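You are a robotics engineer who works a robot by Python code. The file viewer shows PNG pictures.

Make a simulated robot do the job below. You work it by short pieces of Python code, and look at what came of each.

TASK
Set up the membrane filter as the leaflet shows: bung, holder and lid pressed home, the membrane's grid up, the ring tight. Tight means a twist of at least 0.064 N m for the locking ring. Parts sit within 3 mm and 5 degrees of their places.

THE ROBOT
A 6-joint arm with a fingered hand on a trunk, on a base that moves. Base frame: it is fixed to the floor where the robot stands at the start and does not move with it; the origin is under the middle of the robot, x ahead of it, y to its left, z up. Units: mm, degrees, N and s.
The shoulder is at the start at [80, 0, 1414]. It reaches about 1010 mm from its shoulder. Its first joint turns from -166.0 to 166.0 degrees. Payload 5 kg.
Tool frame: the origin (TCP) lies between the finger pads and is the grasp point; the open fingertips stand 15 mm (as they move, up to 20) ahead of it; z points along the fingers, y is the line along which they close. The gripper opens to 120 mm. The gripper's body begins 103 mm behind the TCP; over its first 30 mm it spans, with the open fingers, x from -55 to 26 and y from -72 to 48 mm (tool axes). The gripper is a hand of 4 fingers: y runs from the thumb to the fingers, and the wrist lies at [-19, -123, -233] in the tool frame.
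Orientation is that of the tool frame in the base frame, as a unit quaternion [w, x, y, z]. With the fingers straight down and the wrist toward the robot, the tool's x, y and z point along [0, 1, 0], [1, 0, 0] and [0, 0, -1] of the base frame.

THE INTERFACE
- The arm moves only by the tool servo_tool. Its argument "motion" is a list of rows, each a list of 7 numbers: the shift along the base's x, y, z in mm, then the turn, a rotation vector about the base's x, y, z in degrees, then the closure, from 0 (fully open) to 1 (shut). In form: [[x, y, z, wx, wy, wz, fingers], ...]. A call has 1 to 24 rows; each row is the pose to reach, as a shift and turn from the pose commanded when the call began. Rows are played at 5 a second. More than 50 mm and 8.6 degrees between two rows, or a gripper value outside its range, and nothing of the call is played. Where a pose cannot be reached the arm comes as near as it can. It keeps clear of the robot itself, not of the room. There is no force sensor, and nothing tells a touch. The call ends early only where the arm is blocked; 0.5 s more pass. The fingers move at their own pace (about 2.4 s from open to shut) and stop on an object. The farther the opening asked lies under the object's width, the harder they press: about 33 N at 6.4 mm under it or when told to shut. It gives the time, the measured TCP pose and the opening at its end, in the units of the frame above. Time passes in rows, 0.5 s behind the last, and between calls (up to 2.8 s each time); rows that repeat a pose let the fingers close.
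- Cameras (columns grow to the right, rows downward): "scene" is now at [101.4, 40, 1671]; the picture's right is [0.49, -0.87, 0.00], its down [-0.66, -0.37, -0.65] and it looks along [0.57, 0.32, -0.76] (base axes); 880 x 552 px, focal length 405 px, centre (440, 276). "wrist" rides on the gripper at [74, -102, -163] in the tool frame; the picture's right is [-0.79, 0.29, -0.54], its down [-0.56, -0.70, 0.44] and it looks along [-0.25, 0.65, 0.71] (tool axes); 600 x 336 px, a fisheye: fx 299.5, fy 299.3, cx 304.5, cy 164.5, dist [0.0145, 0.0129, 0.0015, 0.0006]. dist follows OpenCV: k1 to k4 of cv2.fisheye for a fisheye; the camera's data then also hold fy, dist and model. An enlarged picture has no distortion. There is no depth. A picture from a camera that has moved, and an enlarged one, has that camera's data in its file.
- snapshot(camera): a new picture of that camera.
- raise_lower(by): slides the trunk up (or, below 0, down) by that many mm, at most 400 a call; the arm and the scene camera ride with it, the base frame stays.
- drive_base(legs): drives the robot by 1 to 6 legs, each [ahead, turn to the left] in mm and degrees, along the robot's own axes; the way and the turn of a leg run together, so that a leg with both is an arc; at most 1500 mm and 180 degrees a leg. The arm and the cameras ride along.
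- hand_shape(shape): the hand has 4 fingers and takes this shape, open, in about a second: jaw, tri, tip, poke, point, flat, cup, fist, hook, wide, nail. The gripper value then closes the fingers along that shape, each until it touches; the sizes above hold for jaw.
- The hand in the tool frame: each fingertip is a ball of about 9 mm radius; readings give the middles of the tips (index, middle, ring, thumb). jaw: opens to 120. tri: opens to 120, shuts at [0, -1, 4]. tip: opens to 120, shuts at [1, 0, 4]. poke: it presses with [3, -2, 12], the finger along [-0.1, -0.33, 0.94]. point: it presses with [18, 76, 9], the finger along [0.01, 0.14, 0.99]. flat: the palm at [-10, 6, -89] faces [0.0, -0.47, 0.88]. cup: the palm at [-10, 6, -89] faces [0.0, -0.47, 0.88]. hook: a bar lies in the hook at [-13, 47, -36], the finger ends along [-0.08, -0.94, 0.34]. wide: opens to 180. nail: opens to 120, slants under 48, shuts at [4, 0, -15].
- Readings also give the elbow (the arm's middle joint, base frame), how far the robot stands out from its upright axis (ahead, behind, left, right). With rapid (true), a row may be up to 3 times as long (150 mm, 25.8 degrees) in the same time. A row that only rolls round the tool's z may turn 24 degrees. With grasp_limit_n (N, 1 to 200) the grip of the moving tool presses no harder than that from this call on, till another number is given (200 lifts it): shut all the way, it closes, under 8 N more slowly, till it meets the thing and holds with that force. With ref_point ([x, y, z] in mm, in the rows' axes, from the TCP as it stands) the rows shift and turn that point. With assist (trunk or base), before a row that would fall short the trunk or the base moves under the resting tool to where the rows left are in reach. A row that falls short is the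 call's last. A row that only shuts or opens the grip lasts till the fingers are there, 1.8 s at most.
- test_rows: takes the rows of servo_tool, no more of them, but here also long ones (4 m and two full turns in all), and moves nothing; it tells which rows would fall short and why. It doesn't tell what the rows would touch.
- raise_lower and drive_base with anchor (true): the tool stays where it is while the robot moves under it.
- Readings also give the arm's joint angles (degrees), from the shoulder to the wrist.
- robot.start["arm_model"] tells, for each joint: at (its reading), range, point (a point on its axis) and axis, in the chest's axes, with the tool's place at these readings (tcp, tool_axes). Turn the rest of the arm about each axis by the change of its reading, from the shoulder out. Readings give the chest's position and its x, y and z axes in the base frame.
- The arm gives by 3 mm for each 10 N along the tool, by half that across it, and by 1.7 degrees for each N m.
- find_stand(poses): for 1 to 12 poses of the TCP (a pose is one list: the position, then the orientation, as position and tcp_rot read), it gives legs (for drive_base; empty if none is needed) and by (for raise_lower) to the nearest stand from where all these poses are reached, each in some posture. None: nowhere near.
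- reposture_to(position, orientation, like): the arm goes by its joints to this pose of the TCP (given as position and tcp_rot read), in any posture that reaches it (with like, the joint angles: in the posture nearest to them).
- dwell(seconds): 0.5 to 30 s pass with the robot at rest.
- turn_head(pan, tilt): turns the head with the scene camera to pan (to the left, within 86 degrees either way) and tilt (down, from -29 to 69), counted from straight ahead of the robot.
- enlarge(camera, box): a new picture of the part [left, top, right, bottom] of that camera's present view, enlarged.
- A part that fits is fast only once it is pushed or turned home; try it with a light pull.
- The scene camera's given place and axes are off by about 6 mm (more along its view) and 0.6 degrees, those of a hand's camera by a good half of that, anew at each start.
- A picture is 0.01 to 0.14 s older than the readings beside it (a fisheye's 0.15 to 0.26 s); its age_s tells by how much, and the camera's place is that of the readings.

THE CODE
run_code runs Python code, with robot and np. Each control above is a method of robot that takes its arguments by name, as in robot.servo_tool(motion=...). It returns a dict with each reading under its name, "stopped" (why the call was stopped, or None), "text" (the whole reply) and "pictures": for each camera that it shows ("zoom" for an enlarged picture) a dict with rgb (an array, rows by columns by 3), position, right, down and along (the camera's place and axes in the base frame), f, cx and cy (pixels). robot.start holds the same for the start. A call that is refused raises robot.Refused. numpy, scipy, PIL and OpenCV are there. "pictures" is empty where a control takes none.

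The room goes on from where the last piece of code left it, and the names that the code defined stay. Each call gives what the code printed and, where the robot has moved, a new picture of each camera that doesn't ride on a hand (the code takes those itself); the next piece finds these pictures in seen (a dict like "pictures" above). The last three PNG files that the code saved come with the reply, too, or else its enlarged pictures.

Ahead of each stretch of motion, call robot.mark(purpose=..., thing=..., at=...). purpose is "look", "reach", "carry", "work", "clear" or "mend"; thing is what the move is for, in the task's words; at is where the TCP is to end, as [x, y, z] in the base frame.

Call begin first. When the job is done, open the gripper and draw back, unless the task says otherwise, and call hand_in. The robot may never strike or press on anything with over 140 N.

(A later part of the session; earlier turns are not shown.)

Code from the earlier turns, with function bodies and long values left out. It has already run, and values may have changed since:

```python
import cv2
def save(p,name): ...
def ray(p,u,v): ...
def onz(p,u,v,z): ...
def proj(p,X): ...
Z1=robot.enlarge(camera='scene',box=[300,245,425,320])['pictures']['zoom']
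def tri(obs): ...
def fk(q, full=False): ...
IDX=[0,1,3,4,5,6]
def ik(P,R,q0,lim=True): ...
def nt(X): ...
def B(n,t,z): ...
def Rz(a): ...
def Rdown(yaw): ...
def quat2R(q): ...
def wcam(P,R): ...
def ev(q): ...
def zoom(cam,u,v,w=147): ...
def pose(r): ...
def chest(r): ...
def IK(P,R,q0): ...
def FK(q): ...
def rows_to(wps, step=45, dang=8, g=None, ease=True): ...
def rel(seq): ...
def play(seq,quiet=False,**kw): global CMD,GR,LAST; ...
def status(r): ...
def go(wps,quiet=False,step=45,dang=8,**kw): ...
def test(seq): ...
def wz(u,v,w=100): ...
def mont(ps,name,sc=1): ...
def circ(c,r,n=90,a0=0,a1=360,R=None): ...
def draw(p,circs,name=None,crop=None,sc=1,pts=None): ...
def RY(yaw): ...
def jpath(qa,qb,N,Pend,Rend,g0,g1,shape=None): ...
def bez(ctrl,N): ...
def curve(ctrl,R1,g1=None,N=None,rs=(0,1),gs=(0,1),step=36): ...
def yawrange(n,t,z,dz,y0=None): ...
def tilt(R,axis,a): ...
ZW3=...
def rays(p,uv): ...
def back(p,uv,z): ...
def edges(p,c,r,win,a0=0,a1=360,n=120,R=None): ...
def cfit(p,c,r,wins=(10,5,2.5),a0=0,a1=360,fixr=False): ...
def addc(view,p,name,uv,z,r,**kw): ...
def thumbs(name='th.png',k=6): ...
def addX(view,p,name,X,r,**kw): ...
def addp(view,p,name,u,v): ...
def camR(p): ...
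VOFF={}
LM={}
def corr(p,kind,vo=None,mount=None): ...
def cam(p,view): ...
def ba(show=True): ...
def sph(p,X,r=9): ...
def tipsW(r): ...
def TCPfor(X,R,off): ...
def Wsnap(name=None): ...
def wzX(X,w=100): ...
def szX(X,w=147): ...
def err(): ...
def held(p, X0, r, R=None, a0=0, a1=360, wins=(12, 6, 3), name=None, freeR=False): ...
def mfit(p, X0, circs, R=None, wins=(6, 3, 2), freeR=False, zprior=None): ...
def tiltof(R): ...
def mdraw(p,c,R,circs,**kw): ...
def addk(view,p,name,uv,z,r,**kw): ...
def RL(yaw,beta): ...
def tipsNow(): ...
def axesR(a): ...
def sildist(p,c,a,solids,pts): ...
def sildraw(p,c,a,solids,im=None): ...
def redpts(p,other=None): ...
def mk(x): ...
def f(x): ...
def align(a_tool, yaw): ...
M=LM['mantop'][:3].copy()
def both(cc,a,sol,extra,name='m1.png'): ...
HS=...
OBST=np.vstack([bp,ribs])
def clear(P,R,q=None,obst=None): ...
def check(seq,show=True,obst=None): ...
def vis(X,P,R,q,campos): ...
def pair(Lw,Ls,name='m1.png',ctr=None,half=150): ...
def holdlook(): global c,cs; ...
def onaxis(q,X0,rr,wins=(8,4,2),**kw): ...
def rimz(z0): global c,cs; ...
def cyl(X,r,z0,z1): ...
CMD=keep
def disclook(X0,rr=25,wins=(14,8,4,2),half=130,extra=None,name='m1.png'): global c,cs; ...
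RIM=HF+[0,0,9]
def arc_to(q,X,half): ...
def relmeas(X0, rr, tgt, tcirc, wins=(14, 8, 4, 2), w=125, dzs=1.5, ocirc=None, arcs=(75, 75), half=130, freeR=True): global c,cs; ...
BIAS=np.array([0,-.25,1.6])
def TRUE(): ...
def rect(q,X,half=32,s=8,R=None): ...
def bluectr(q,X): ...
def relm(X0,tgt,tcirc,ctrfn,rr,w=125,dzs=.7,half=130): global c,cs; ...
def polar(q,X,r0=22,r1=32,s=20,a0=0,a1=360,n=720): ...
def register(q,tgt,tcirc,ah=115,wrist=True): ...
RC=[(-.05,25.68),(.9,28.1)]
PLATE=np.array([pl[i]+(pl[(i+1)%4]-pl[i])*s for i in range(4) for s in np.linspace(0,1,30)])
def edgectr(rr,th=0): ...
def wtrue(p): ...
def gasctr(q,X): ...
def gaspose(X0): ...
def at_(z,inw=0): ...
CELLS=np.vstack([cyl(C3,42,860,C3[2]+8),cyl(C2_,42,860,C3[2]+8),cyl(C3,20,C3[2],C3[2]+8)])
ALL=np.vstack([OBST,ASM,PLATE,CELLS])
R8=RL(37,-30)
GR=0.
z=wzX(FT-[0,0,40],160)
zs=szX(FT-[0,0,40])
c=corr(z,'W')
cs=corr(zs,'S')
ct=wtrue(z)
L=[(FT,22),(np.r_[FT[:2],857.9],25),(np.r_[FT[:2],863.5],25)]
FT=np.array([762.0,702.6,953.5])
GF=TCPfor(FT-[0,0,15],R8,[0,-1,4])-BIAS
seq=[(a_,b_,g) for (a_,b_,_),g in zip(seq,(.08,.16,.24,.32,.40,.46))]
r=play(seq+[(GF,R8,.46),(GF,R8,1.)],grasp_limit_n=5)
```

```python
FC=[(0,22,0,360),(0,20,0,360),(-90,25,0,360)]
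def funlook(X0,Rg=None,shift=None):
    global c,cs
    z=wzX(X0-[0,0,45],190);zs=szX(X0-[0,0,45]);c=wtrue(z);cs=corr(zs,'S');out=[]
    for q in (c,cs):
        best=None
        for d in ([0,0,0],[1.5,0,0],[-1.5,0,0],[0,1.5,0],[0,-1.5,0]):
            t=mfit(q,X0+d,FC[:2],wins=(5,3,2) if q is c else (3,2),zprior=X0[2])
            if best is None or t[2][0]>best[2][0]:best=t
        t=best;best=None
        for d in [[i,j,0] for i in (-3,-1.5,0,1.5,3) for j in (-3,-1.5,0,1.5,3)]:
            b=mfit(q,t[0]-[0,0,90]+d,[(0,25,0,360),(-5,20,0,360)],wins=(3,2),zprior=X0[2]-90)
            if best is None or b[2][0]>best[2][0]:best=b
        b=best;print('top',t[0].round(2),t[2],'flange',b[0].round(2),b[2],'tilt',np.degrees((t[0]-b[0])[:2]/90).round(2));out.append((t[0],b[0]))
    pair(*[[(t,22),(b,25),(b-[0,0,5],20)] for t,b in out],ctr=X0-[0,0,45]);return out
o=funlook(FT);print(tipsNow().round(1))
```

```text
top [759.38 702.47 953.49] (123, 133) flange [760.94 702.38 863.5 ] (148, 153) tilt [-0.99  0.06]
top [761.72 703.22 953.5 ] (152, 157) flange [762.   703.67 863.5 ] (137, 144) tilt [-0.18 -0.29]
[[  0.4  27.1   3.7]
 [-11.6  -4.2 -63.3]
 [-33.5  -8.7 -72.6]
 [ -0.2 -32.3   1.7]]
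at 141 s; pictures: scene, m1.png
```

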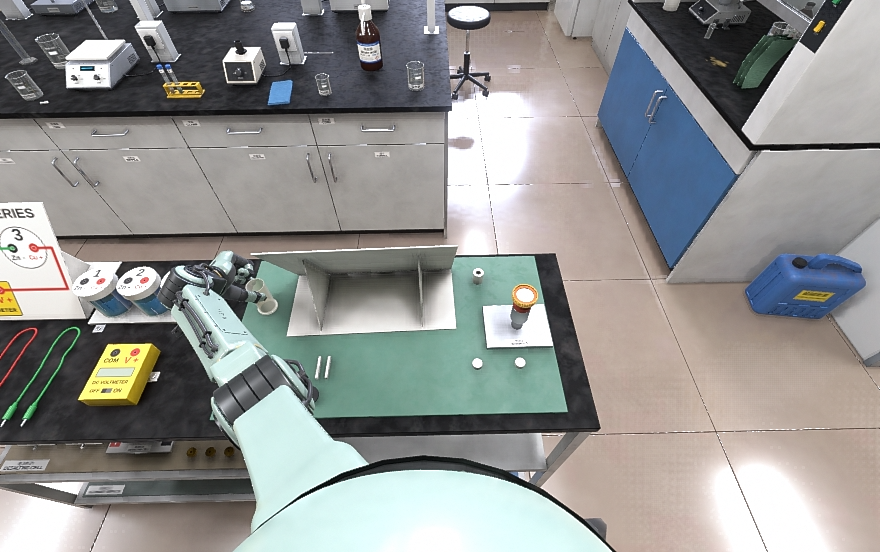

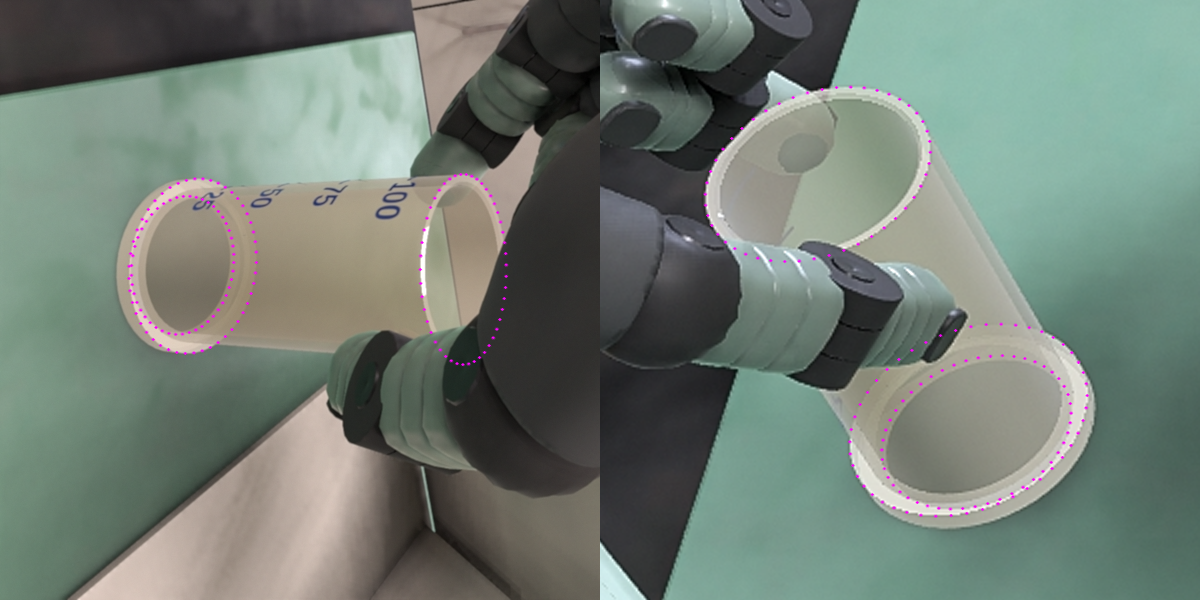

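```python
P_,R_=TRUE();of=R_.T@(np.array([761.5,703.1,953.5])-P_);print(of)
R9=RL(62,-30);T=TCPfor(np.r_[M[:2],1105],R9,of)-BIAS
robot.mark(purpose='carry',thing='funnel',at=T.round().tolist())
P=CMD[0].copy();seq=[(P+[0,0,4],R8,1.),(P+B(-2,1,12),R8,1.)];keep=CMD;CMD=[seq[-1][0],R8]
seq+=curve([P+B(-40,20,50),B(620,560,1020),B(640,100,1080),B(700,-200,1140),T+[0,0,20],T],R9,N=22,rs=(.3,.9));CMD=keep
ok,w=check(seq,True,ALL)
print([round(np.linalg.norm(cyl(p_+R_x@of,25,(p_+R_x@of)[2]-95,(p_+R_x@of)[2])[:,None]-ALL[None],axis=2).min()) for p_,R_x,_ in seq])
```

```text
[-6.8958504  -0.8845111  -9.33918699]
[937. 445. 944.] [-44.  45.  39. -36. -51.  11.] e 0.0 clear 50 6 step 4 0.0 1.0
[935. 446. 952.] [-44.  44.  42. -36. -53.  10.] e 0.0 clear 50 6 step 8 0.0 1.0
[915. 453. 964.] [-45.  41.  49. -35. -57.   8.] e 0.0 clear 61 6 step 24 0.0 1.0
[890. 458. 973.] [-47.  38.  56. -34. -62.   7.] e 0.0 clear 72 16 step 28 0.0 1.0
[859. 457. 983.] [-49.  34.  65. -34. -67.   6.] e 0.0 clear 82 16 step 32 0.0 1.0
[827. 448. 993.] [-51.  30.  74. -34. -72.   5.] e 0.0 clear 90 9 step 35 0.0 1.0
[ 795.  429. 1004.] [-53.  25.  84. -34. -77.   3.] e 0.0 clear 87 9 step 39 0.0 1.0
[ 767.  401. 1016.] [-53.  20.  94. -34. -82.   1.] e 0.0 clear 85 9 step 42 0.0 1.0
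[ 744.  364. 1027.] [-53.  15. 104. -33. -85.  -2.] e 0.0 clear 89 9 step 44 0.0 1.0
[ 726.  322. 1037.] [-51.   9. 113. -31. -87.  -7.] e 0.0 clear 103 9 step 47 1.3 1.0
[ 713.  277. 1048.] [-47.   4. 122. -28. -88. -13.] e 0.0 clear 117 9 step 48 2.3 1.0
[ 706.  229. 1057.] [-41.  -1. 130. -22. -88. -20.] e 0.0 clear 126 9 step 49 2.3 1.0
[ 702.  180. 1067.] [-33.  -5. 136. -15. -87. -28.] e 0.0 clear 133 9 step 50 2.4 1.0
[ 703.  131. 1075.] [-23.  -7. 140.  -6. -87. -38.] e 0.0 clear 135 9 step 50 2.4 1.0
[ 707.   82. 1083.] [-11.  -8. 143.   4. -89. -48.] e 0.0 clear 135 9 step 49 2.3 1.0
[ 714.   35. 1090.] [  2.  -7. 143.  15. -92. -58.] e 0.0 clear 132 9 step 48 2.3 1.0
[ 725.  -10. 1097.] [ 12.  -3. 141.  24. -96. -66.] e 0.0 clear 126 9 step 47 2.2 1.0
[ 738.  -52. 1102.] [  20.    1.  137.   31. -100.  -72.] e 0.0 clear 117 9 step 44 2.1 1.0
[ 754.  -90. 1106.] [  26.    6.  132.   36. -102.  -76.] e 0.0 clear 105 9 step 42 2.0 1.0
[ 773. -124. 1109.] [  30.   10.  127.   39. -104.  -80.] e 0.0 clear 97 10 step 39 1.8 1.0
[ 794. -152. 1109.] [  32.   15.  120.   41. -104.  -84.] e 0.0 clear 88 10 step 35 1.5 1.0
[ 817. -174. 1108.] [  33.   18.  115.   41. -103.  -85.] e 0.0 clear 84 10 step 32 0.0 1.0
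[ 841. -188. 1103.] [  33.   21.  109.   40. -101.  -87.] e 0.0 clear 82 10 step 28 0.0 1.0
[ 860. -193. 1092.] [ 32.  22. 105.  40. -98. -89.] e 0.0 clear 75 13 step 23 0.0 1.0
ok True worst clearance 50
[50, 50, 63, 79, 94, 108, 121, 133, 141, 148, 162, 170, 171, 170, 165, 158, 148, 135, 96, 61, 33, 21, 16, 5]
at 141 s; pictures: none, as the robot has not moved
```

```python
r=play(seq)
```

```text
t 146.3 pos [ 881.4   74.3 1093.7] err [3.  0.8 1.8] rot err [ 0.18  0.29 -0.17] w 39.7 tips [[-0.5, 27.4, 5.1], [-11.5, -3.5, -66.5], [-33.3, -5.8, -76.2], [1.0, -31.9, 2.7]] q [32.2, 22.6, 0.0, 104.3, 39.8, -97.9, -88.4] chest [213.7, 74.9, 1491.7]
at 146 s; pictures: scene
```

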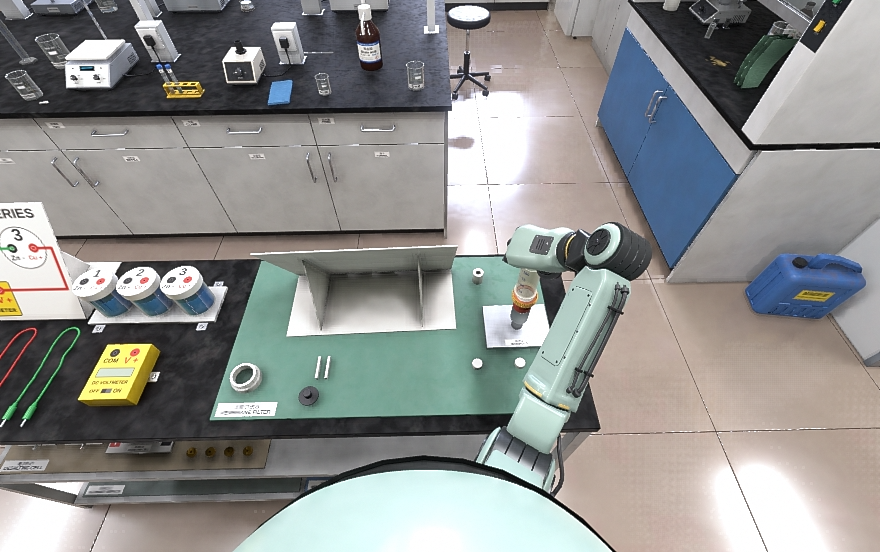

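```python
P_,R_=TRUE();X0=P_+R_@of;o=funlook(X0)
mont([wzX(RIM+[0,0,8],100),cv2.resize(szX(RIM+[0,0,8])['rgb'][176:376,340:540],None,fx=3,fy=3,interpolation=cv2.INTER_CUBIC)],'m2.png')
```

```text
top [ 876.94   71.52 1105.  ] (111, 127) flange [ 876.18   71.25 1015.  ] (120, 141) tilt [0.49 0.17]
top [ 881.19   72.11 1105.  ] (41, 53) flange [ 882.35   73.84 1015.  ] (150, 156) tilt [-0.74 -1.1 ]
at 146 s; pictures: m1.png, m2.png
```

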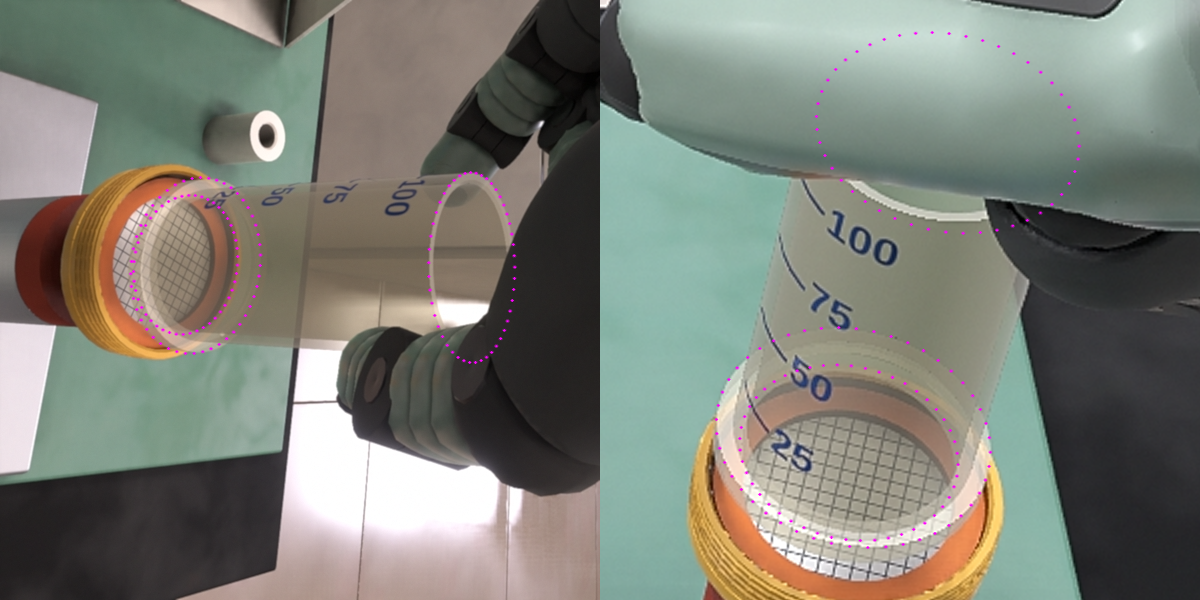

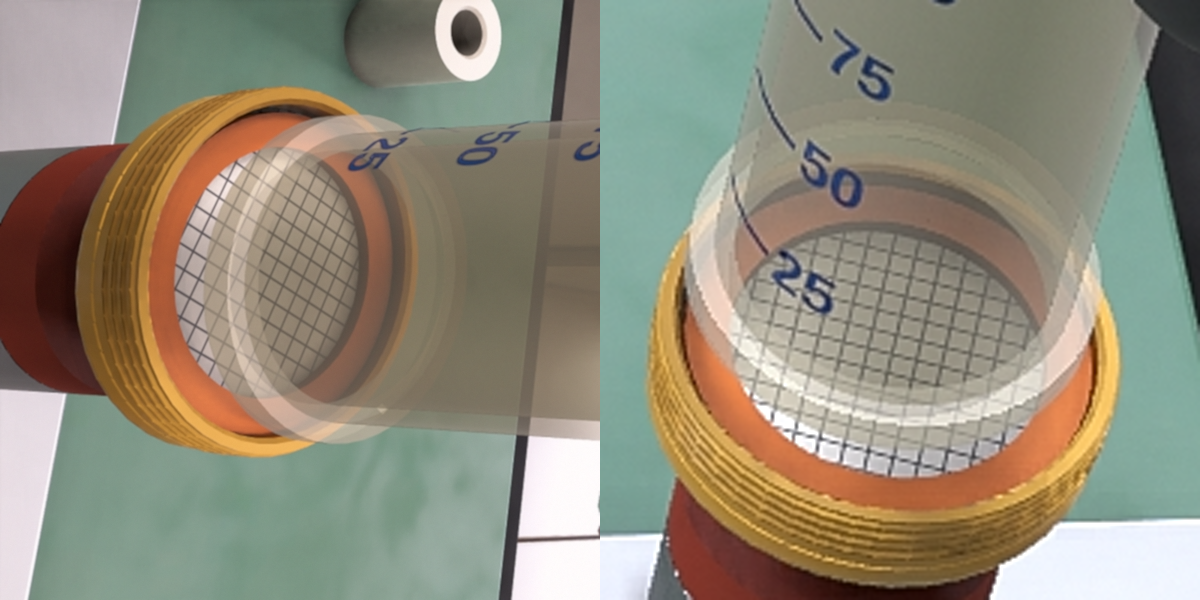

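```python
def flctr(q,X):
    a=np.degrees(np.arctan2(*(q['position']-X)[1::-1]));best=None
    for d in [[i,j,0] for i in (-3,-1.5,0,1.5,3,4.5) for j in (-3,-1.5,0,1.5,3)]:
        b=mfit(q,X+d,[(0,25,0,360),(0,22,a-90,a+90),(-5,20,0,360),(-5,25,a-90,a+90)],wins=(3,2) if q['f']<2000 else (2,1.5),zprior=X[2])
        if best is None or b[2][0]>best[2][0]:best=b
    print('   n',best[2]);return best[0]
x=relm(np.r_[M[:2],1015],RIM,RC,flctr,25,dzs=1.5,w=100,half=100)
h=mfit(c,np.r_[M[:2]+x[:2],RIM[2]+x[2]+90],FC[:2],wins=(6,3,2));print(h)
```

```text
n (224, 239)
w cam shift [ 0.97 -1.09 -0.  ] (128, 130) offset [ 3.53  0.26 11.9 ]
   n (259, 271)
s cam shift [ 0.08 -0.21 -0.  ] (110, 112) offset [ 3.03  1.45 11.9 ]
offset [5.62 1.23 9.36] sd [0.36 0.13 0.46] res [-0.5  0.7  0.5 -1.7 -1.7] tool xy [-9.27  2.24]
(array([ 885.1202396 ,   73.40244933, 1102.45884872]), array([[1., 0., 0.],
       [0., 1., 0.],
       [0., 0., 1.]]), (0, 0))
at 146 s; pictures: m1.png
```

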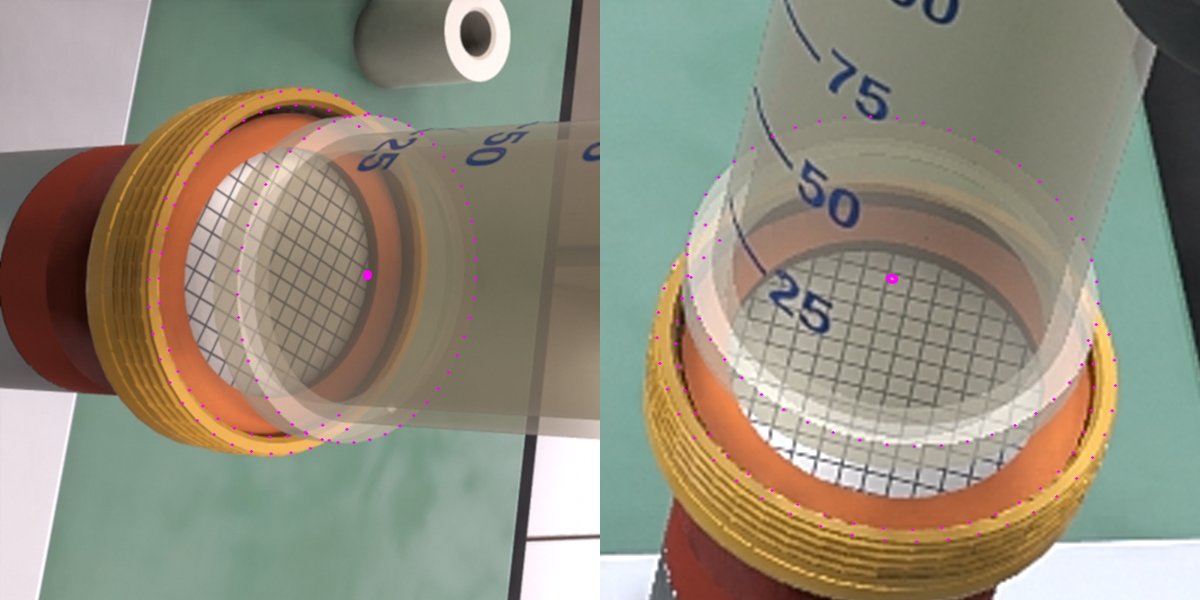

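```python
a=np.degrees(np.arctan2(*(c['position']-RIM)[1::-1]))
t=mfit(c,RIM,[(.9,28.1,a-125,a+125),(-.05,25.68,a-60,a+60)],wins=(3,2));print('rim',(t[0]-RIM).round(2),t[2])
Xw=RIM+[3.53,.26,11.9]
for cir in ([(0,25,0,360)],[(0,25,0,360),(0,22,a-90,a+90),(-5,20,0,360),(-5,25,a-90,a+90)]):
    b=mfit(c,Xw,cir,wins=(3,2));print('flange',(b[0]-RIM).round(2),b[2],'rel',(b[0]-t[0]).round(2))
q=cam(ZW3['funnel'],'W3');a3=np.degrees(np.arctan2(*(q['position']-FT)[1::-1]))
o=cfit(q,np.r_[FT[:2],863.5],25,wins=(3,2));print('flange r in W3',o[0],o[1],o[3])
print(robot.snapshot(camera='wrist')['pictures']['wrist']['position']-(TRUE()[0]+TRUE()[1]@[74,-102,-163.]))
zs=szX(np.r_[M[:2],1105]);q=corr(zs,'S');a=np.degrees(np.arctan2(*(q['position']-RIM)[1::-1]))
best=max([mfit(q,np.r_[M[:2]+[i,j],1105],[(0,22,a-70,a+60),(0,20,a-70,a+60)],wins=(2,1.5),zprior=1105) for i in range(-1,8) for j in (-1,0,1,2)],key=lambda h:h[2][0]);print('top by scene',(best[0]-RIM).round(2),best[2])
```

```text
rim [-0.01  0.02  0.  ] (103, 106)
flange [ 3.45  0.22 12.02] (81, 81) rel [ 3.46  0.2  12.02]
flange [ 3.43  0.21 12.05] (224, 237) rel [ 3.44  0.2  12.05]
flange r in W3 [762.93096266 703.52822458 863.5       ] 25.06860386475935 109
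[2.48017122 0.7964868  0.57375757]
top by scene [  3.72   1.53 101.9 ] (52, 54)
at 146 s; pictures: 468_zoom.png
```

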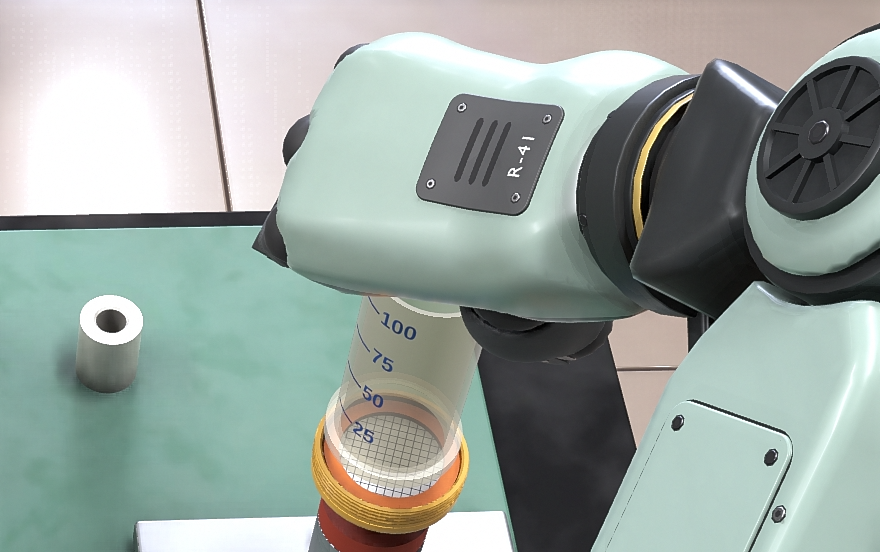

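```python
R=R9;P=CMD[0]+[-3.3,-.8,-4]
r=play([(P+[1,.2,2],R,1.),(P,R,1.),(P,R,1.)])
```

```text
t 146.9 pos [ 876.    73.2 1088.6] err [0.9 0.5 0.7] rot err [ 0.23 -0.05 -0.03] w 39.7 tips [[-0.5, 27.4, 5.1], [-11.5, -3.5, -66.5], [-33.3, -5.8, -76.2], [1.0, -31.9, 2.7]] q [32.5, 21.8, 0.0, 104.8, 39.9, -97.5, -88.8] chest [213.3, 74.7, 1491.7]
at 147 s; pictures: scene
```

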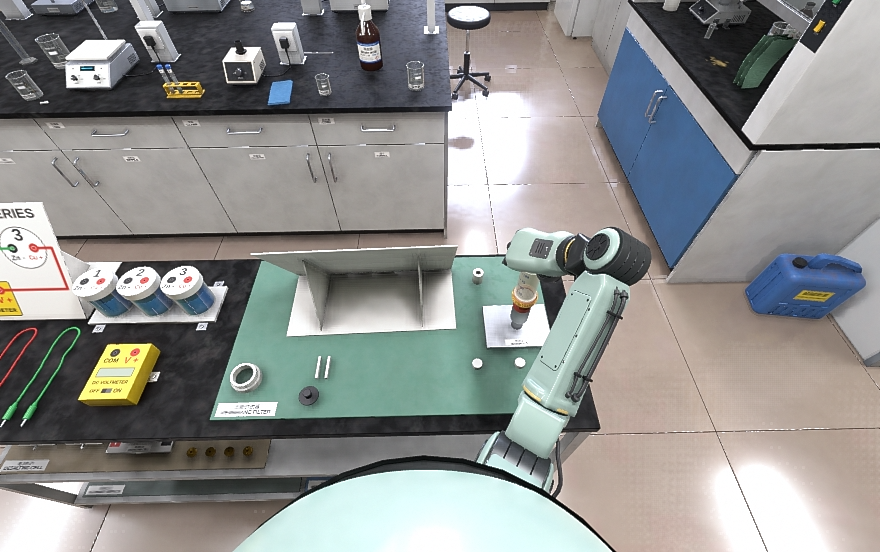

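```python
def flctr(q,X):
    a=np.degrees(np.arctan2(*(q['position']-X)[1::-1]));best=None
    for d in [[i,j,0] for i in (-3,-1.5,0,1.5,3) for j in (-1.5,0,1.5)]:
        b=mfit(q,X+d,[(0,25,0,360),(0,22,a-90,a+90),(-5,20,0,360),(-5,25,a-90,a+90)],wins=(3,2) if q['f']<2000 else (2,1.5),zprior=X[2])
        if best is None or b[2][0]>best[2][0]:best=b
    print('   n',best[2]);return best[0]
x=relm(np.r_[M[:2],1011],RIM,RC,flctr,25,dzs=.8,w=100,half=100)
```

```text
n (147, 169)
w cam shift [3.07 1.22 0.  ] (90, 102) offset [-2.79 -1.34  7.9 ]
   n (264, 268)
s cam shift [ 0.3  -0.34 -0.  ] (107, 112) offset [-0.24  0.32  7.9 ]
offset [0.45 0.11 5.18] sd [0.33 0.13 0.42] res [-0.2 -3.3  1.1  3.6 -3.4] tool xy [-2.95  0.19]
at 147 s; pictures: m1.png
```

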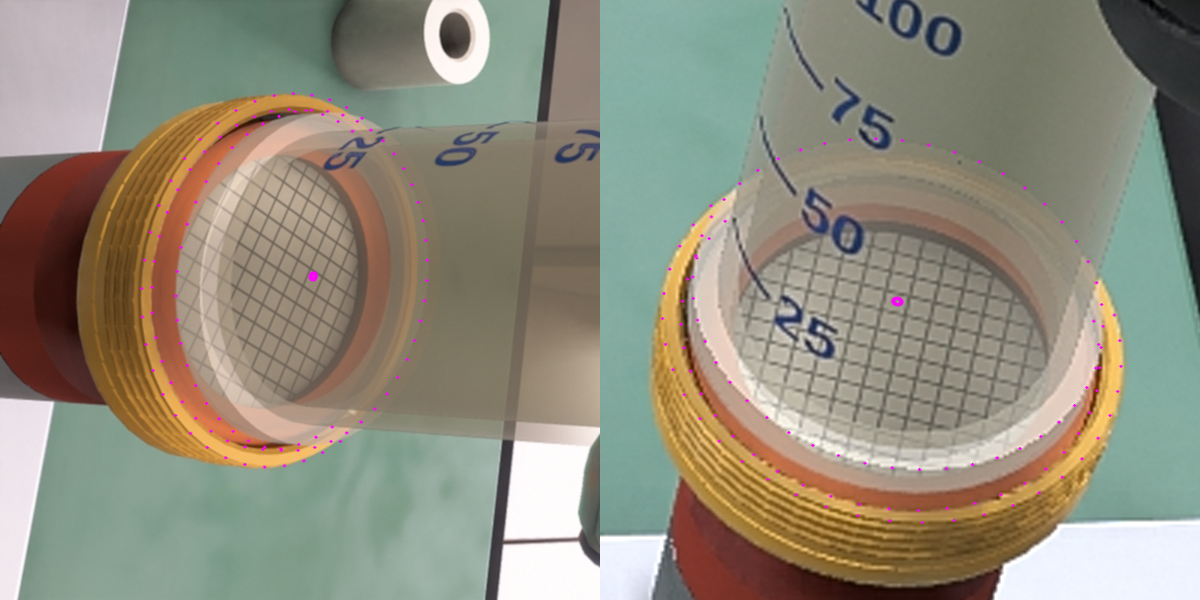

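```python
x=relm(np.r_[M[:2],1011],RIM,RC,flctr,25,dzs=1.5,w=100,half=100)
a=np.degrees(np.arctan2(*(c['position']-RIM)[1::-1]))
t=mfit(c,RIM,[(.9,28.1,a-125,a+125),(-.05,25.68,a-60,a+60)],wins=(3,2));print('rim',(t[0]-RIM).round(2),t[2])
b=mfit(c,flctr(c,np.r_[M[:2],1011]),[(0,25,0,360),(0,22,a-90,a+90),(-5,20,0,360),(-5,25,a-90,a+90)],wins=(3,2));print('flange',(b[0]-RIM).round(2),b[2],'rel',(b[0]-t[0]).round(2))
```

```text
n (149, 168)
w cam shift [3.08 1.21 0.  ] (89, 101) offset [-2.78 -1.34  7.91]
   n (266, 270)
s cam shift [ 0.31 -0.35 -0.  ] (105, 113) offset [-0.24  0.32  7.9 ]
offset [0.88 0.23 4.53] sd [0.36 0.13 0.46] res [ 0.4 -2.6  0.2  3.8 -2.2] tool xy [-2.98  0.39]
rim [ 1.32  0.53 -1.85] (92, 99)
   n (149, 168)
flange [-3.06 -1.46  8.29] (151, 168) rel [-4.38 -1.99 10.14]
at 147 s; pictures: m1.png
```

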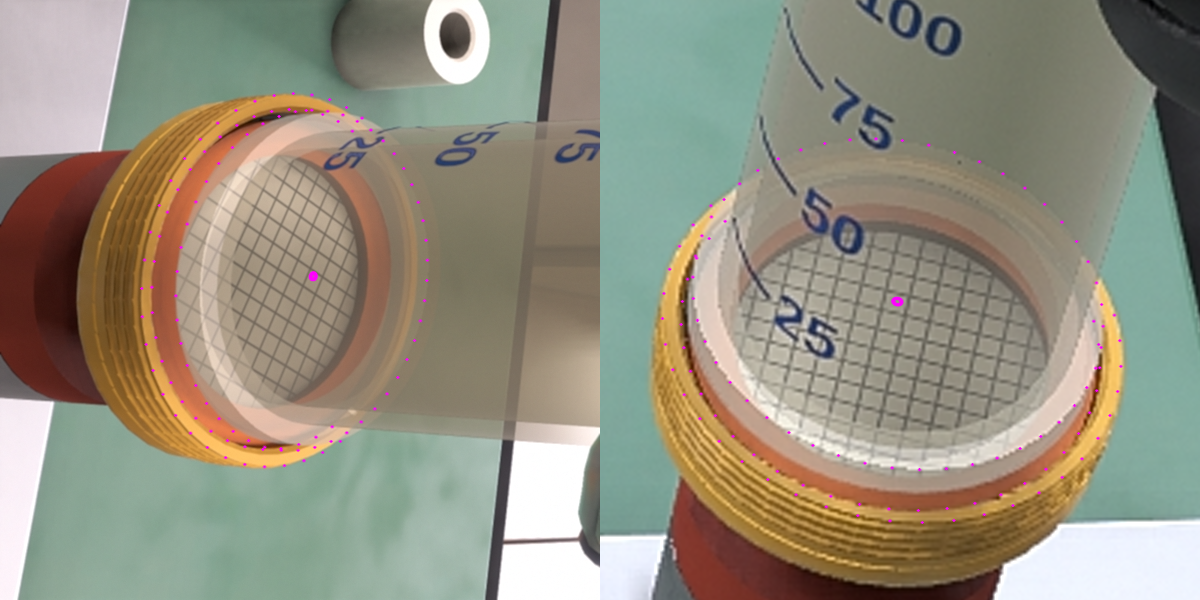

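```python
P=CMD[0]+[.15,-.3,0]
r=play([(P+[0,0,-k],R,1.) for k in (1.5,3.2,5,6,6)])
```

```text
t 148.1 pos [ 874.3   72.1 1084.8] err [-0.9 -0.3  2.9] rot err [ 0.26 -0.05 -0.14] w 39.7 tips [[-0.5, 27.4, 5.1], [-11.5, -3.5, -66.5], [-33.3, -5.8, -76.2], [1.0, -31.9, 2.7]] q [32.6, 21.4, 0.0, 104.4, 39.9, -96.9, -89.4] chest [213.2, 74.7, 1491.7]
at 148 s; pictures: scene
```

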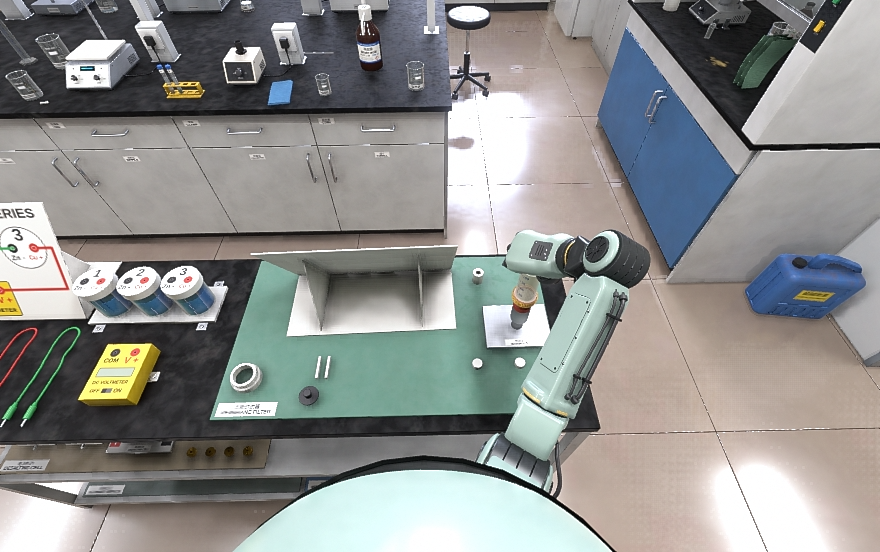

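```python
def flctr2(q,X):
    a=np.degrees(np.arctan2(*(q['position']-X)[1::-1]))
    b=mfit(q,X,[(0,25,0,360),(0,22,a-90,a+90),(-5,20,a+100,a+260)],wins=(4,3,2) if q['f']<2000 else (2,1.5),zprior=X[2]);print('   n',b[2]);return b[0]
x=relm(RIM+[0,0,2.5],RIM,RC,flctr2,25,dzs=1.5,w=100,half=100)
```

```text
n (138, 148)
w cam shift [2.21 1.21 0.  ] (103, 110) offset [0.31 0.   2.49]
   n (163, 167)
s cam shift [ 0.09 -0.19 -0.  ] (113, 115) offset [ 0.3  -0.36  2.5 ]
offset [-0.36 -0.3   3.25] sd [0.36 0.13 0.46] res [ 0.1 -0.  -0.1  0.3  0.5] tool xy [-1.37 -0.36]
at 148 s; pictures: m1.png
```

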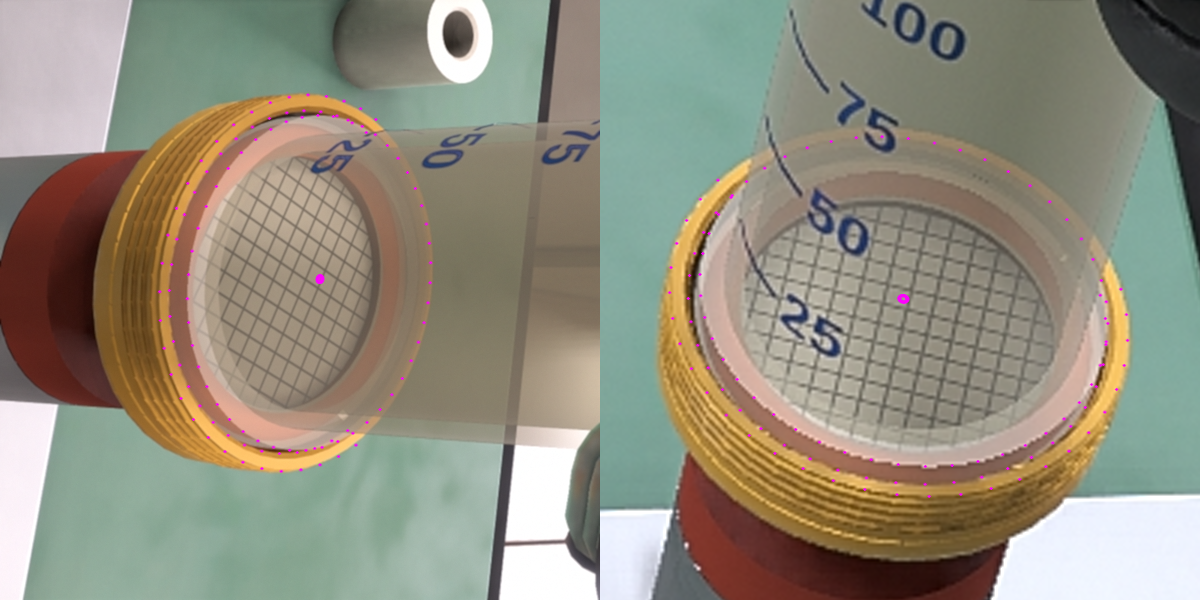

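```python
RG=LM['ringin'][:3].copy()
q=cam(ZW3['ring'],'W3');q2=corr(Z1,'S',VOFF['S0'])
L=[(RG,22.7),(RG,28),(RG-[0,0,13],28),(RG-[0,0,13],32.5),(RG-[0,0,29],32.5)]
mont([draw(q,L,crop=(100,140,520,460),sc=2),draw(q2,L,crop=(40,120,260,330),sc=3)],'m1.png')
def rng_(lean,z,dz,y0):
    def solve(y,q):
        Rr=RL(y,lean);Pp=TCPfor(np.r_[M[:2],z],Rr,[0,-1.5,4]);q2,e=IK(Pp-[0,0,dz],Rr,q)
        X=Pp+HS[:,:3]@Rr.T;p=FK(q2)[2];X=np.vstack([X]+[p[3]+(p[5]-p[3])*s+[0,0,dz] for s in np.linspace(0,.85,7)]);rad=np.r_[HS[:,3],[50]*7]
        cl=(np.linalg.norm(X[:,None]-OBST[None],axis=2).min(1)-rad).min();cl2=(np.linalg.norm(X[17:,None]-cyl(M,23,1000,1096)[None],axis=2).min(1)-rad[17:]).min();return q2,e,min(cl,cl2)
    q0,e,cl=solve(y0,[25,20,0,80,40,-90,-30]);out=[]
    if e>.5: return None
    for sg in(-1,1):
        q=q0;y=y0
        while abs(y-y0)<260:
            q2,e,cl=solve(y+5*sg,q)
            if e>.5 or cl<20 or abs(q2[5])>113.5 or abs(q2[5])<12:break
            q=q2;y+=5*sg
        out.append((y,q.round()[IDX].astype(int).tolist(),round(cl)))
    return out
for lean in (0,45,52):
    for dz in (0,65):
        for z in (1015,1135): print(lean,dz,z,rng_(lean,z,dz,-30))
```

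```text
0 0 1015 [(-110, [8, 33, 78, -40, -113, 87], 61), (80, [30, 42, 61, 38, -112, -99], 87)]
0 0 1135 [(-75, [10, 31, 103, -36, -112, 44], 108), (45, [32, 37, 91, 39, -113, -56], 97)]
0 65 1015 [(-135, [9, 40, 53, -32, -113, 118], 69), (105, [27, 55, 24, 27, -104, -131], 82)]
0 65 1135 [(-95, [8, 31, 91, -41, -113, 67], 103), (65, [31, 39, 76, 41, -113, -79], 90)]
45 0 1015 [(-135, [-2, 20, 85, -57, -101, 139], 13), (25, [38, 50, 30, 53, -98, -48], 125)]
45 0 1135 [(-140, [-2, 27, 94, -63, -113, 126], 82), (30, [37, 51, 49, 57, -113, -35], 118)]
45 65 1015 [(-135, [-2, 19, 74, -56, -95, 148], 13), (15, [40, 45, 29, 55, -88, -49], 136)]
45 65 1135 [(-145, [-2, 27, 83, -60, -112, 139], 79), (35, [37, 60, 21, 51, -104, -54], 115)]
52 0 1015 [(-135, [-3, 18, 84, -61, -97, 146], 12), (20, [40, 55, 16, 57, -94, -49], 133)]
52 0 1135 [(-145, [-4, 27, 90, -67, -113, 136], 66), (35, [37, 65, 16, 54, -110, -48], 115)]
52 65 1015 [(-135, [-3, 18, 73, -61, -92, 155], 12), (10, [41, 51, 12, 60, -83, -52], 140)]
52 65 1135 [(-150, [-4, 28, 77, -64, -112, 149], 61), (25, [39, 54, 29, 57, -104, -42], 121)]
at 148 s; pictures: m1.png
```

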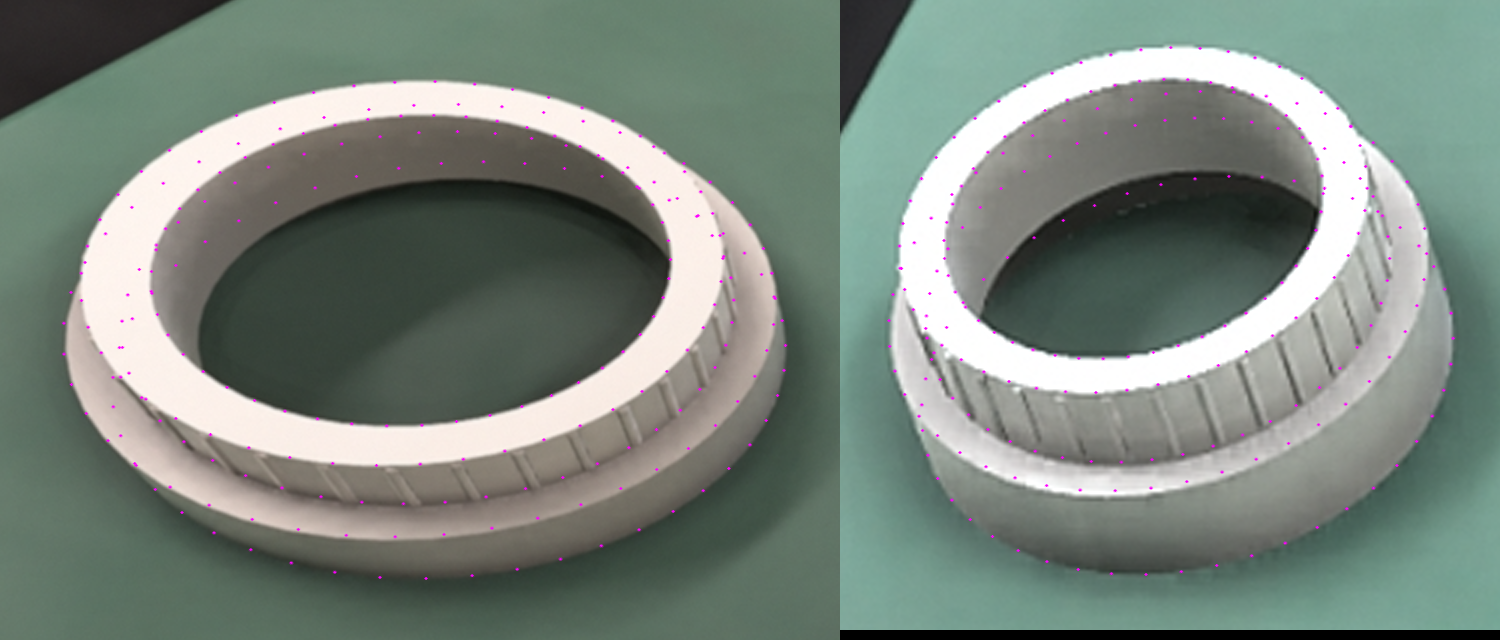

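```python
LD=LM['lid'][:3].copy()
ASM=np.vstack([cyl(M,21,870,985),cyl(M,28.3,985,1004),cyl(M,22,1004,1096)])
MAT=np.array([B(n,t,858) for n in range(640,1000,12) for t in range(100,520,12)])
ALL=np.vstack([OBST,ASM,PLATE,CELLS,cyl(LD,22,858,868),cyl(LD,9,868,884)])
RR=RL(10,50);GRG=TCPfor(RG-[0,0,4.6],RR,[0,-1.5,4])-BIAS;pre=GRG+[0,0,30]
P=CMD[0].copy();seq=[(P,R,.36),(P-R[:,2]*12,R,.36)];keep=CMD;g0=GR;CMD=[seq[-1][0],R];GR=.36
seq+=curve([P-R[:,2]*60+B(-20,0,0),B(720,-100,1120),B(700,380,1020),pre+B(0,-5,35),pre],RR,N=21,rs=(.12,.95));CMD=keep;GR=g0
ok,w=check(seq,True,ALL);q,e=IK(GRG,RR,[-20,20,0,90,50,-80,0]);print(q.round(),e,clear(GRG,RR,q,ALL),clear(GRG,RR,q,MAT))
```

```text
[ 857. -193. 1082.] [ 32.  21. 104.  40. -97. -90.] e 0.0 clear 10 14 step 0 0.0 0.36
[ 852. -190. 1092.] [ 33.  21. 106.  40. -99. -88.] e 0.0 clear 10 14 step 12 0.0 0.36
[ 836. -182. 1103.] [  33.   20.  111.   40. -101.  -87.] e 0.0 clear 16 14 step 20 0.0 0.36
[ 820. -166. 1109.] [  32.   18.  115.   40. -103.  -85.] e 0.0 clear 29 13 step 24 0.0 0.36
[ 805. -144. 1111.] [  31.   15.  120.   40. -103.  -83.] e 0.0 clear 44 13 step 27 0.0 0.36
[ 791. -116. 1109.] [  28.   13.  123.   39. -104.  -78.] e 0.0 clear 65 13 step 31 2.7 0.36
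[ 779.  -85. 1105.] [  26.   11.  126.   38. -104.  -71.] e 0.0 clear 79 9 step 34 5.3 0.36
[ 769.  -51. 1100.] [  22.    9.  127.   38. -104.  -63.] e 0.0 clear 81 9 step 36 5.7 0.36
[ 760.  -14. 1093.] [  19.    7.  129.   37. -103.  -56.] e 0.0 clear 81 9 step 38 6.0 0.36
[ 752.   24. 1084.] [  14.    5.  129.   36. -101.  -48.] e 0.0 clear 80 9 step 40 6.3 0.36
[ 745.   64. 1075.] [ 10.   3. 129.  35. -98. -39.] e 0.0 clear 80 9 step 41 6.5 0.36
[ 739.  105. 1065.] [  5.   1. 128.  34. -94. -31.] e 0.0 clear 80 9 step 42 6.7 0.36
[ 735.  145. 1054.] [  0.   0. 127.  33. -90. -23.] e 0.0 clear 81 9 step 43 6.7 0.36
[ 731.  186. 1042.] [ -5.  -1. 124.  32. -85. -15.] e 0.0 clear 85 9 step 42 6.7 0.36
[ 728.  225. 1030.] [-10.  -2. 122.  31. -80.  -8.] e 0.0 clear 91 9 step 41 6.5 0.36
[ 727.  263. 1018.] [-14.  -2. 118.  30. -74.  -0.] e 0.0 clear 95 7 step 40 6.3 0.36
[ 727.  300. 1005.] [-18.  -2. 114.  30. -68.   6.] e 0.0 clear 98 7 step 38 6.0 0.36
[727. 333. 991.] [-22.  -1. 110.  30. -62.  12.] e 0.0 clear 92 13 step 36 5.7 0.36
[728. 364. 977.] [-26.  -1. 105.  30. -56.  17.] e 0.0 clear 93 13 step 34 5.3 0.36
[730. 391. 963.] [-28.   1. 100.  30. -50.  22.] e 0.0 clear 95 16 step 31 4.8 0.36
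[733. 413. 948.] [-31.   2.  95.  31. -45.  25.] e 0.0 clear 89 6 step 27 4.3 0.36
[737. 431. 932.] [-32.   3.  90.  32. -41.  25.] e 0.0 clear 76 6 step 24 1.4 0.36
[739. 439. 914.] [-33.   5.  85.  33. -37.  24.] e 0.0 clear 62 6 step 20 0.0 0.36
ok True worst clearance 10
[-33.   5.   0.  79.  37. -33.  18.] 5.018579619943264e-13 (np.float64(36.46723539821413), np.int64(6)) (np.float64(13.146005659426425), np.int64(13))
at 148 s; pictures: none, as the robot has not moved
```

```python
robot.mark(purpose='reach',thing='locking ring',at=GRG.round().tolist())
r=play(seq)
```

```text
t 154.4 pos [573.9 639.9 914.4] err [-0.3  0.1  0.6] rot err [-0.22  0.15 -0.15] w 75.5 tips [[-0.1, 47.1, 5.3], [-11.0, -5.1, -55.3], [-33.3, -8.0, -65.7], [-0.4, -48.5, 2.8]] q [-33.1, 4.7, 0.0, 85.1, 32.5, -37.5, 24.4] chest [213.4, 75.0, 1491.7]
at 154 s; pictures: scene
```

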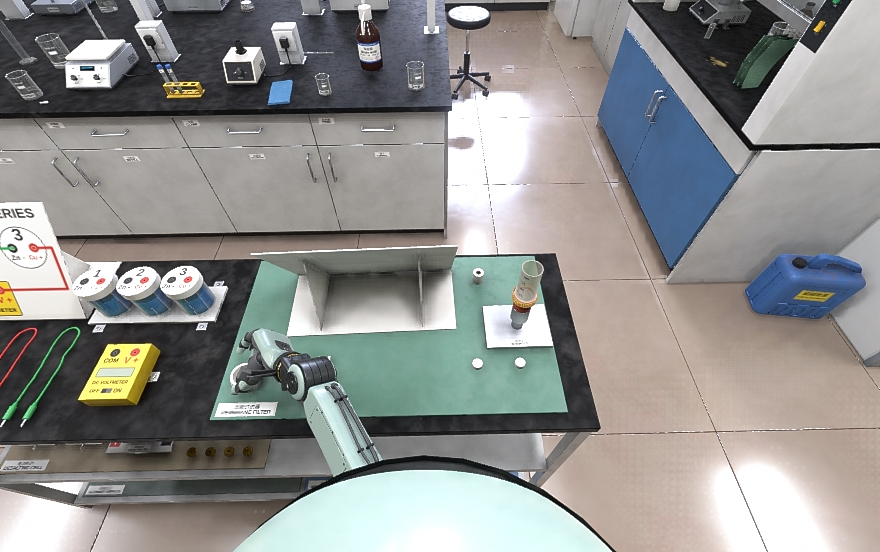

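```python
z=wzX(RG,150);zs=szX(RG);c=corr(z,'W');ct=wtrue(z);cs=corr(zs,'S');RK=[(0,22.7,0,360),(0,28,0,360)]
for q in (c,ct,cs):
    Xa=cfit(q,RG,22.7,wins=(10,5,2))[0];h=mfit(q,Xa,RK,wins=(3,2),zprior=RG[2]);print(h[0].round(2),h[2])
pair([(RG,22.7)],[(RG,22.7)],ctr=RG)
FTOP=np.r_[M[:2],1095.6];zf=szX(FTOP-[0,0,50]);q=corr(zf,'S');print(register(q,RIM,RC,wrist=False)[:2])
h=mfit(q,FTOP,FC[:2],wins=(3,2),zprior=FTOP[2]);print('funnel top',(h[0]-FTOP).round(2),h[2]);print('flange',flctr2(q,RIM+[0,0,2.5])-RIM)
draw(q,[(h[0],22)],'m2.png',crop=(290,100,590,450),sc=2);
```

```text
[573.09 643.83 887.47] (119, 127)
[573.03 642.29 887.47] (111, 123)
[571.06 641.61 887.46] (120, 126)
(array([ 0.1 ,  0.02, -0.  ]), (127, 131))
funnel top [-0.25 -0.55  0.  ] (175, 181)
   n (168, 170)
flange [ 0.38858464 -0.50586051  2.49934447]
at 154 s; pictures: m1.png, m2.png
```

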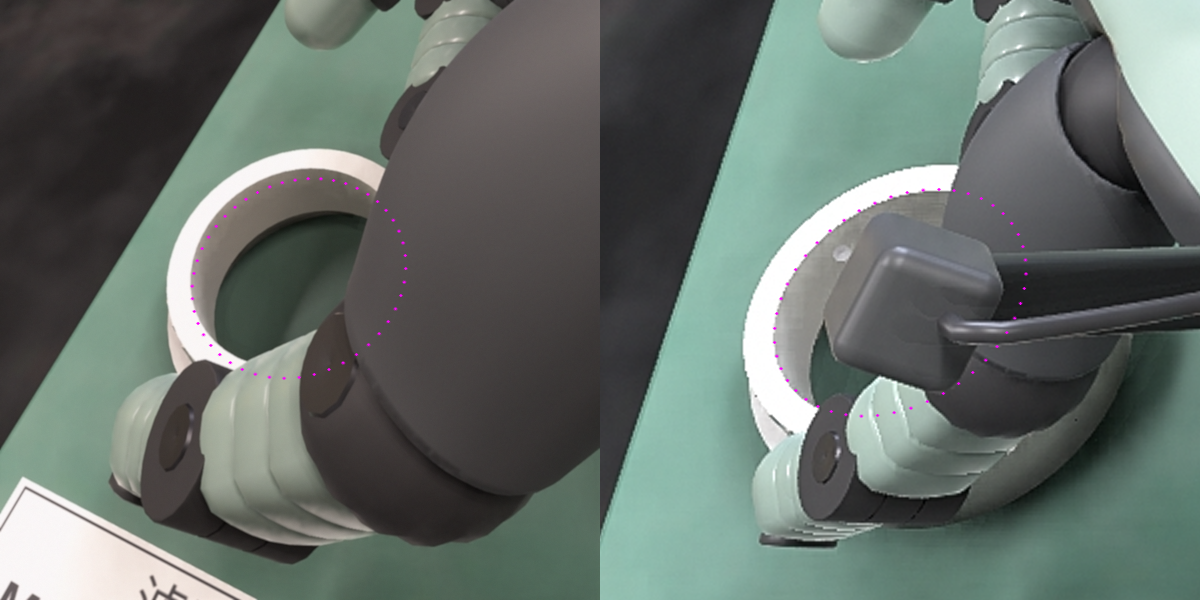

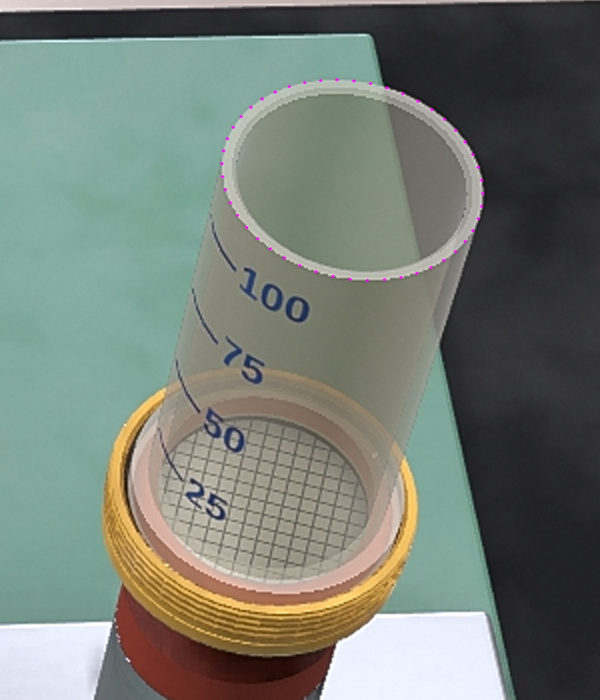

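```python
FTOP=h[0].copy()
RG2=np.array([572.4,642.3,887.5]);GRG=TCPfor(RG2-[0,0,4.8],RR,[0,-1.2,3.8])-BIAS
r=play(curve([GRG],RR,N=4)+[(GRG,RR,1.),(GRG,RR,1.)]+[(GRG+[0,0,k],RR,1.) for k in (3,8,14)],grasp_limit_n=5)
```

```text
t 157.7 pos [574.6 639.8 898.8] err [-0.2 -0.7  1.3] rot err [-0.37 -0.01 -0.29] w 51.5 tips [[-0.6, 34.3, 4.7], [-10.8, -3.7, -67.1], [-33.2, -7.1, -74.9], [0.3, -36.1, 2.4]] q [-33.2, 5.0, 0.0, 82.2, 34.2, -35.3, 22.1] chest [213.3, 74.9, 1491.7]
at 158 s; pictures: scene
```

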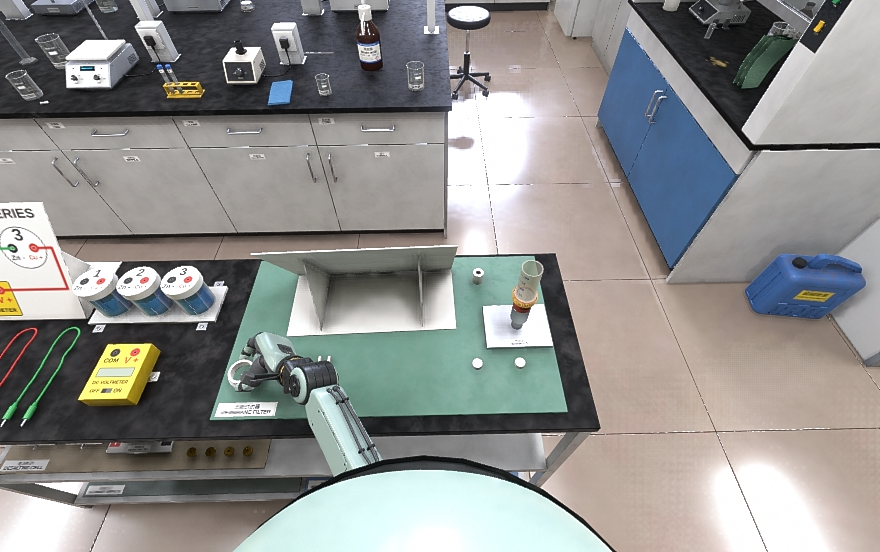

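```python
X0=RG2+[0,0,14];P_,R_=TRUE();z=wzX(X0,150);zs=szX(X0);c=wtrue(z);cs=corr(zs,'S');out=[]
for q in (c,cs):
    best=max([mfit(q,X0+[i,j,0],RK,wins=(6,3,2),zprior=X0[2],freeR=True) for i in (-2,0,2) for j in (-2,0,2)],key=lambda h:h[2][0]);out.append(best);print(best[0].round(2),tiltof(best[1]),best[2],(R_.T@(best[0]-P_)).round(2))
pair(*[[circ(h[0],22.7,48,R=h[1]),circ(h[0]-h[1][:,2]*13,32.8,48,R=h[1])] for h in out],ctr=X0);print(tipsNow().round(1))
```

```text
[573.65 642.07 901.52] [-0.19 -0.18] (213, 216) [ 3.19 -0.2   0.1 ]
[572.72 642.21 901.5 ] [0.18 1.08] (171, 171) [ 3.53 -0.96  0.54]
[[  1.   33.5   3.6]
 [ -9.5  -4.  -68. ]
 [-31.9  -7.9 -76. ]
 [  1.3 -36.7   2.4]]
at 158 s; pictures: scene, m1.png
```

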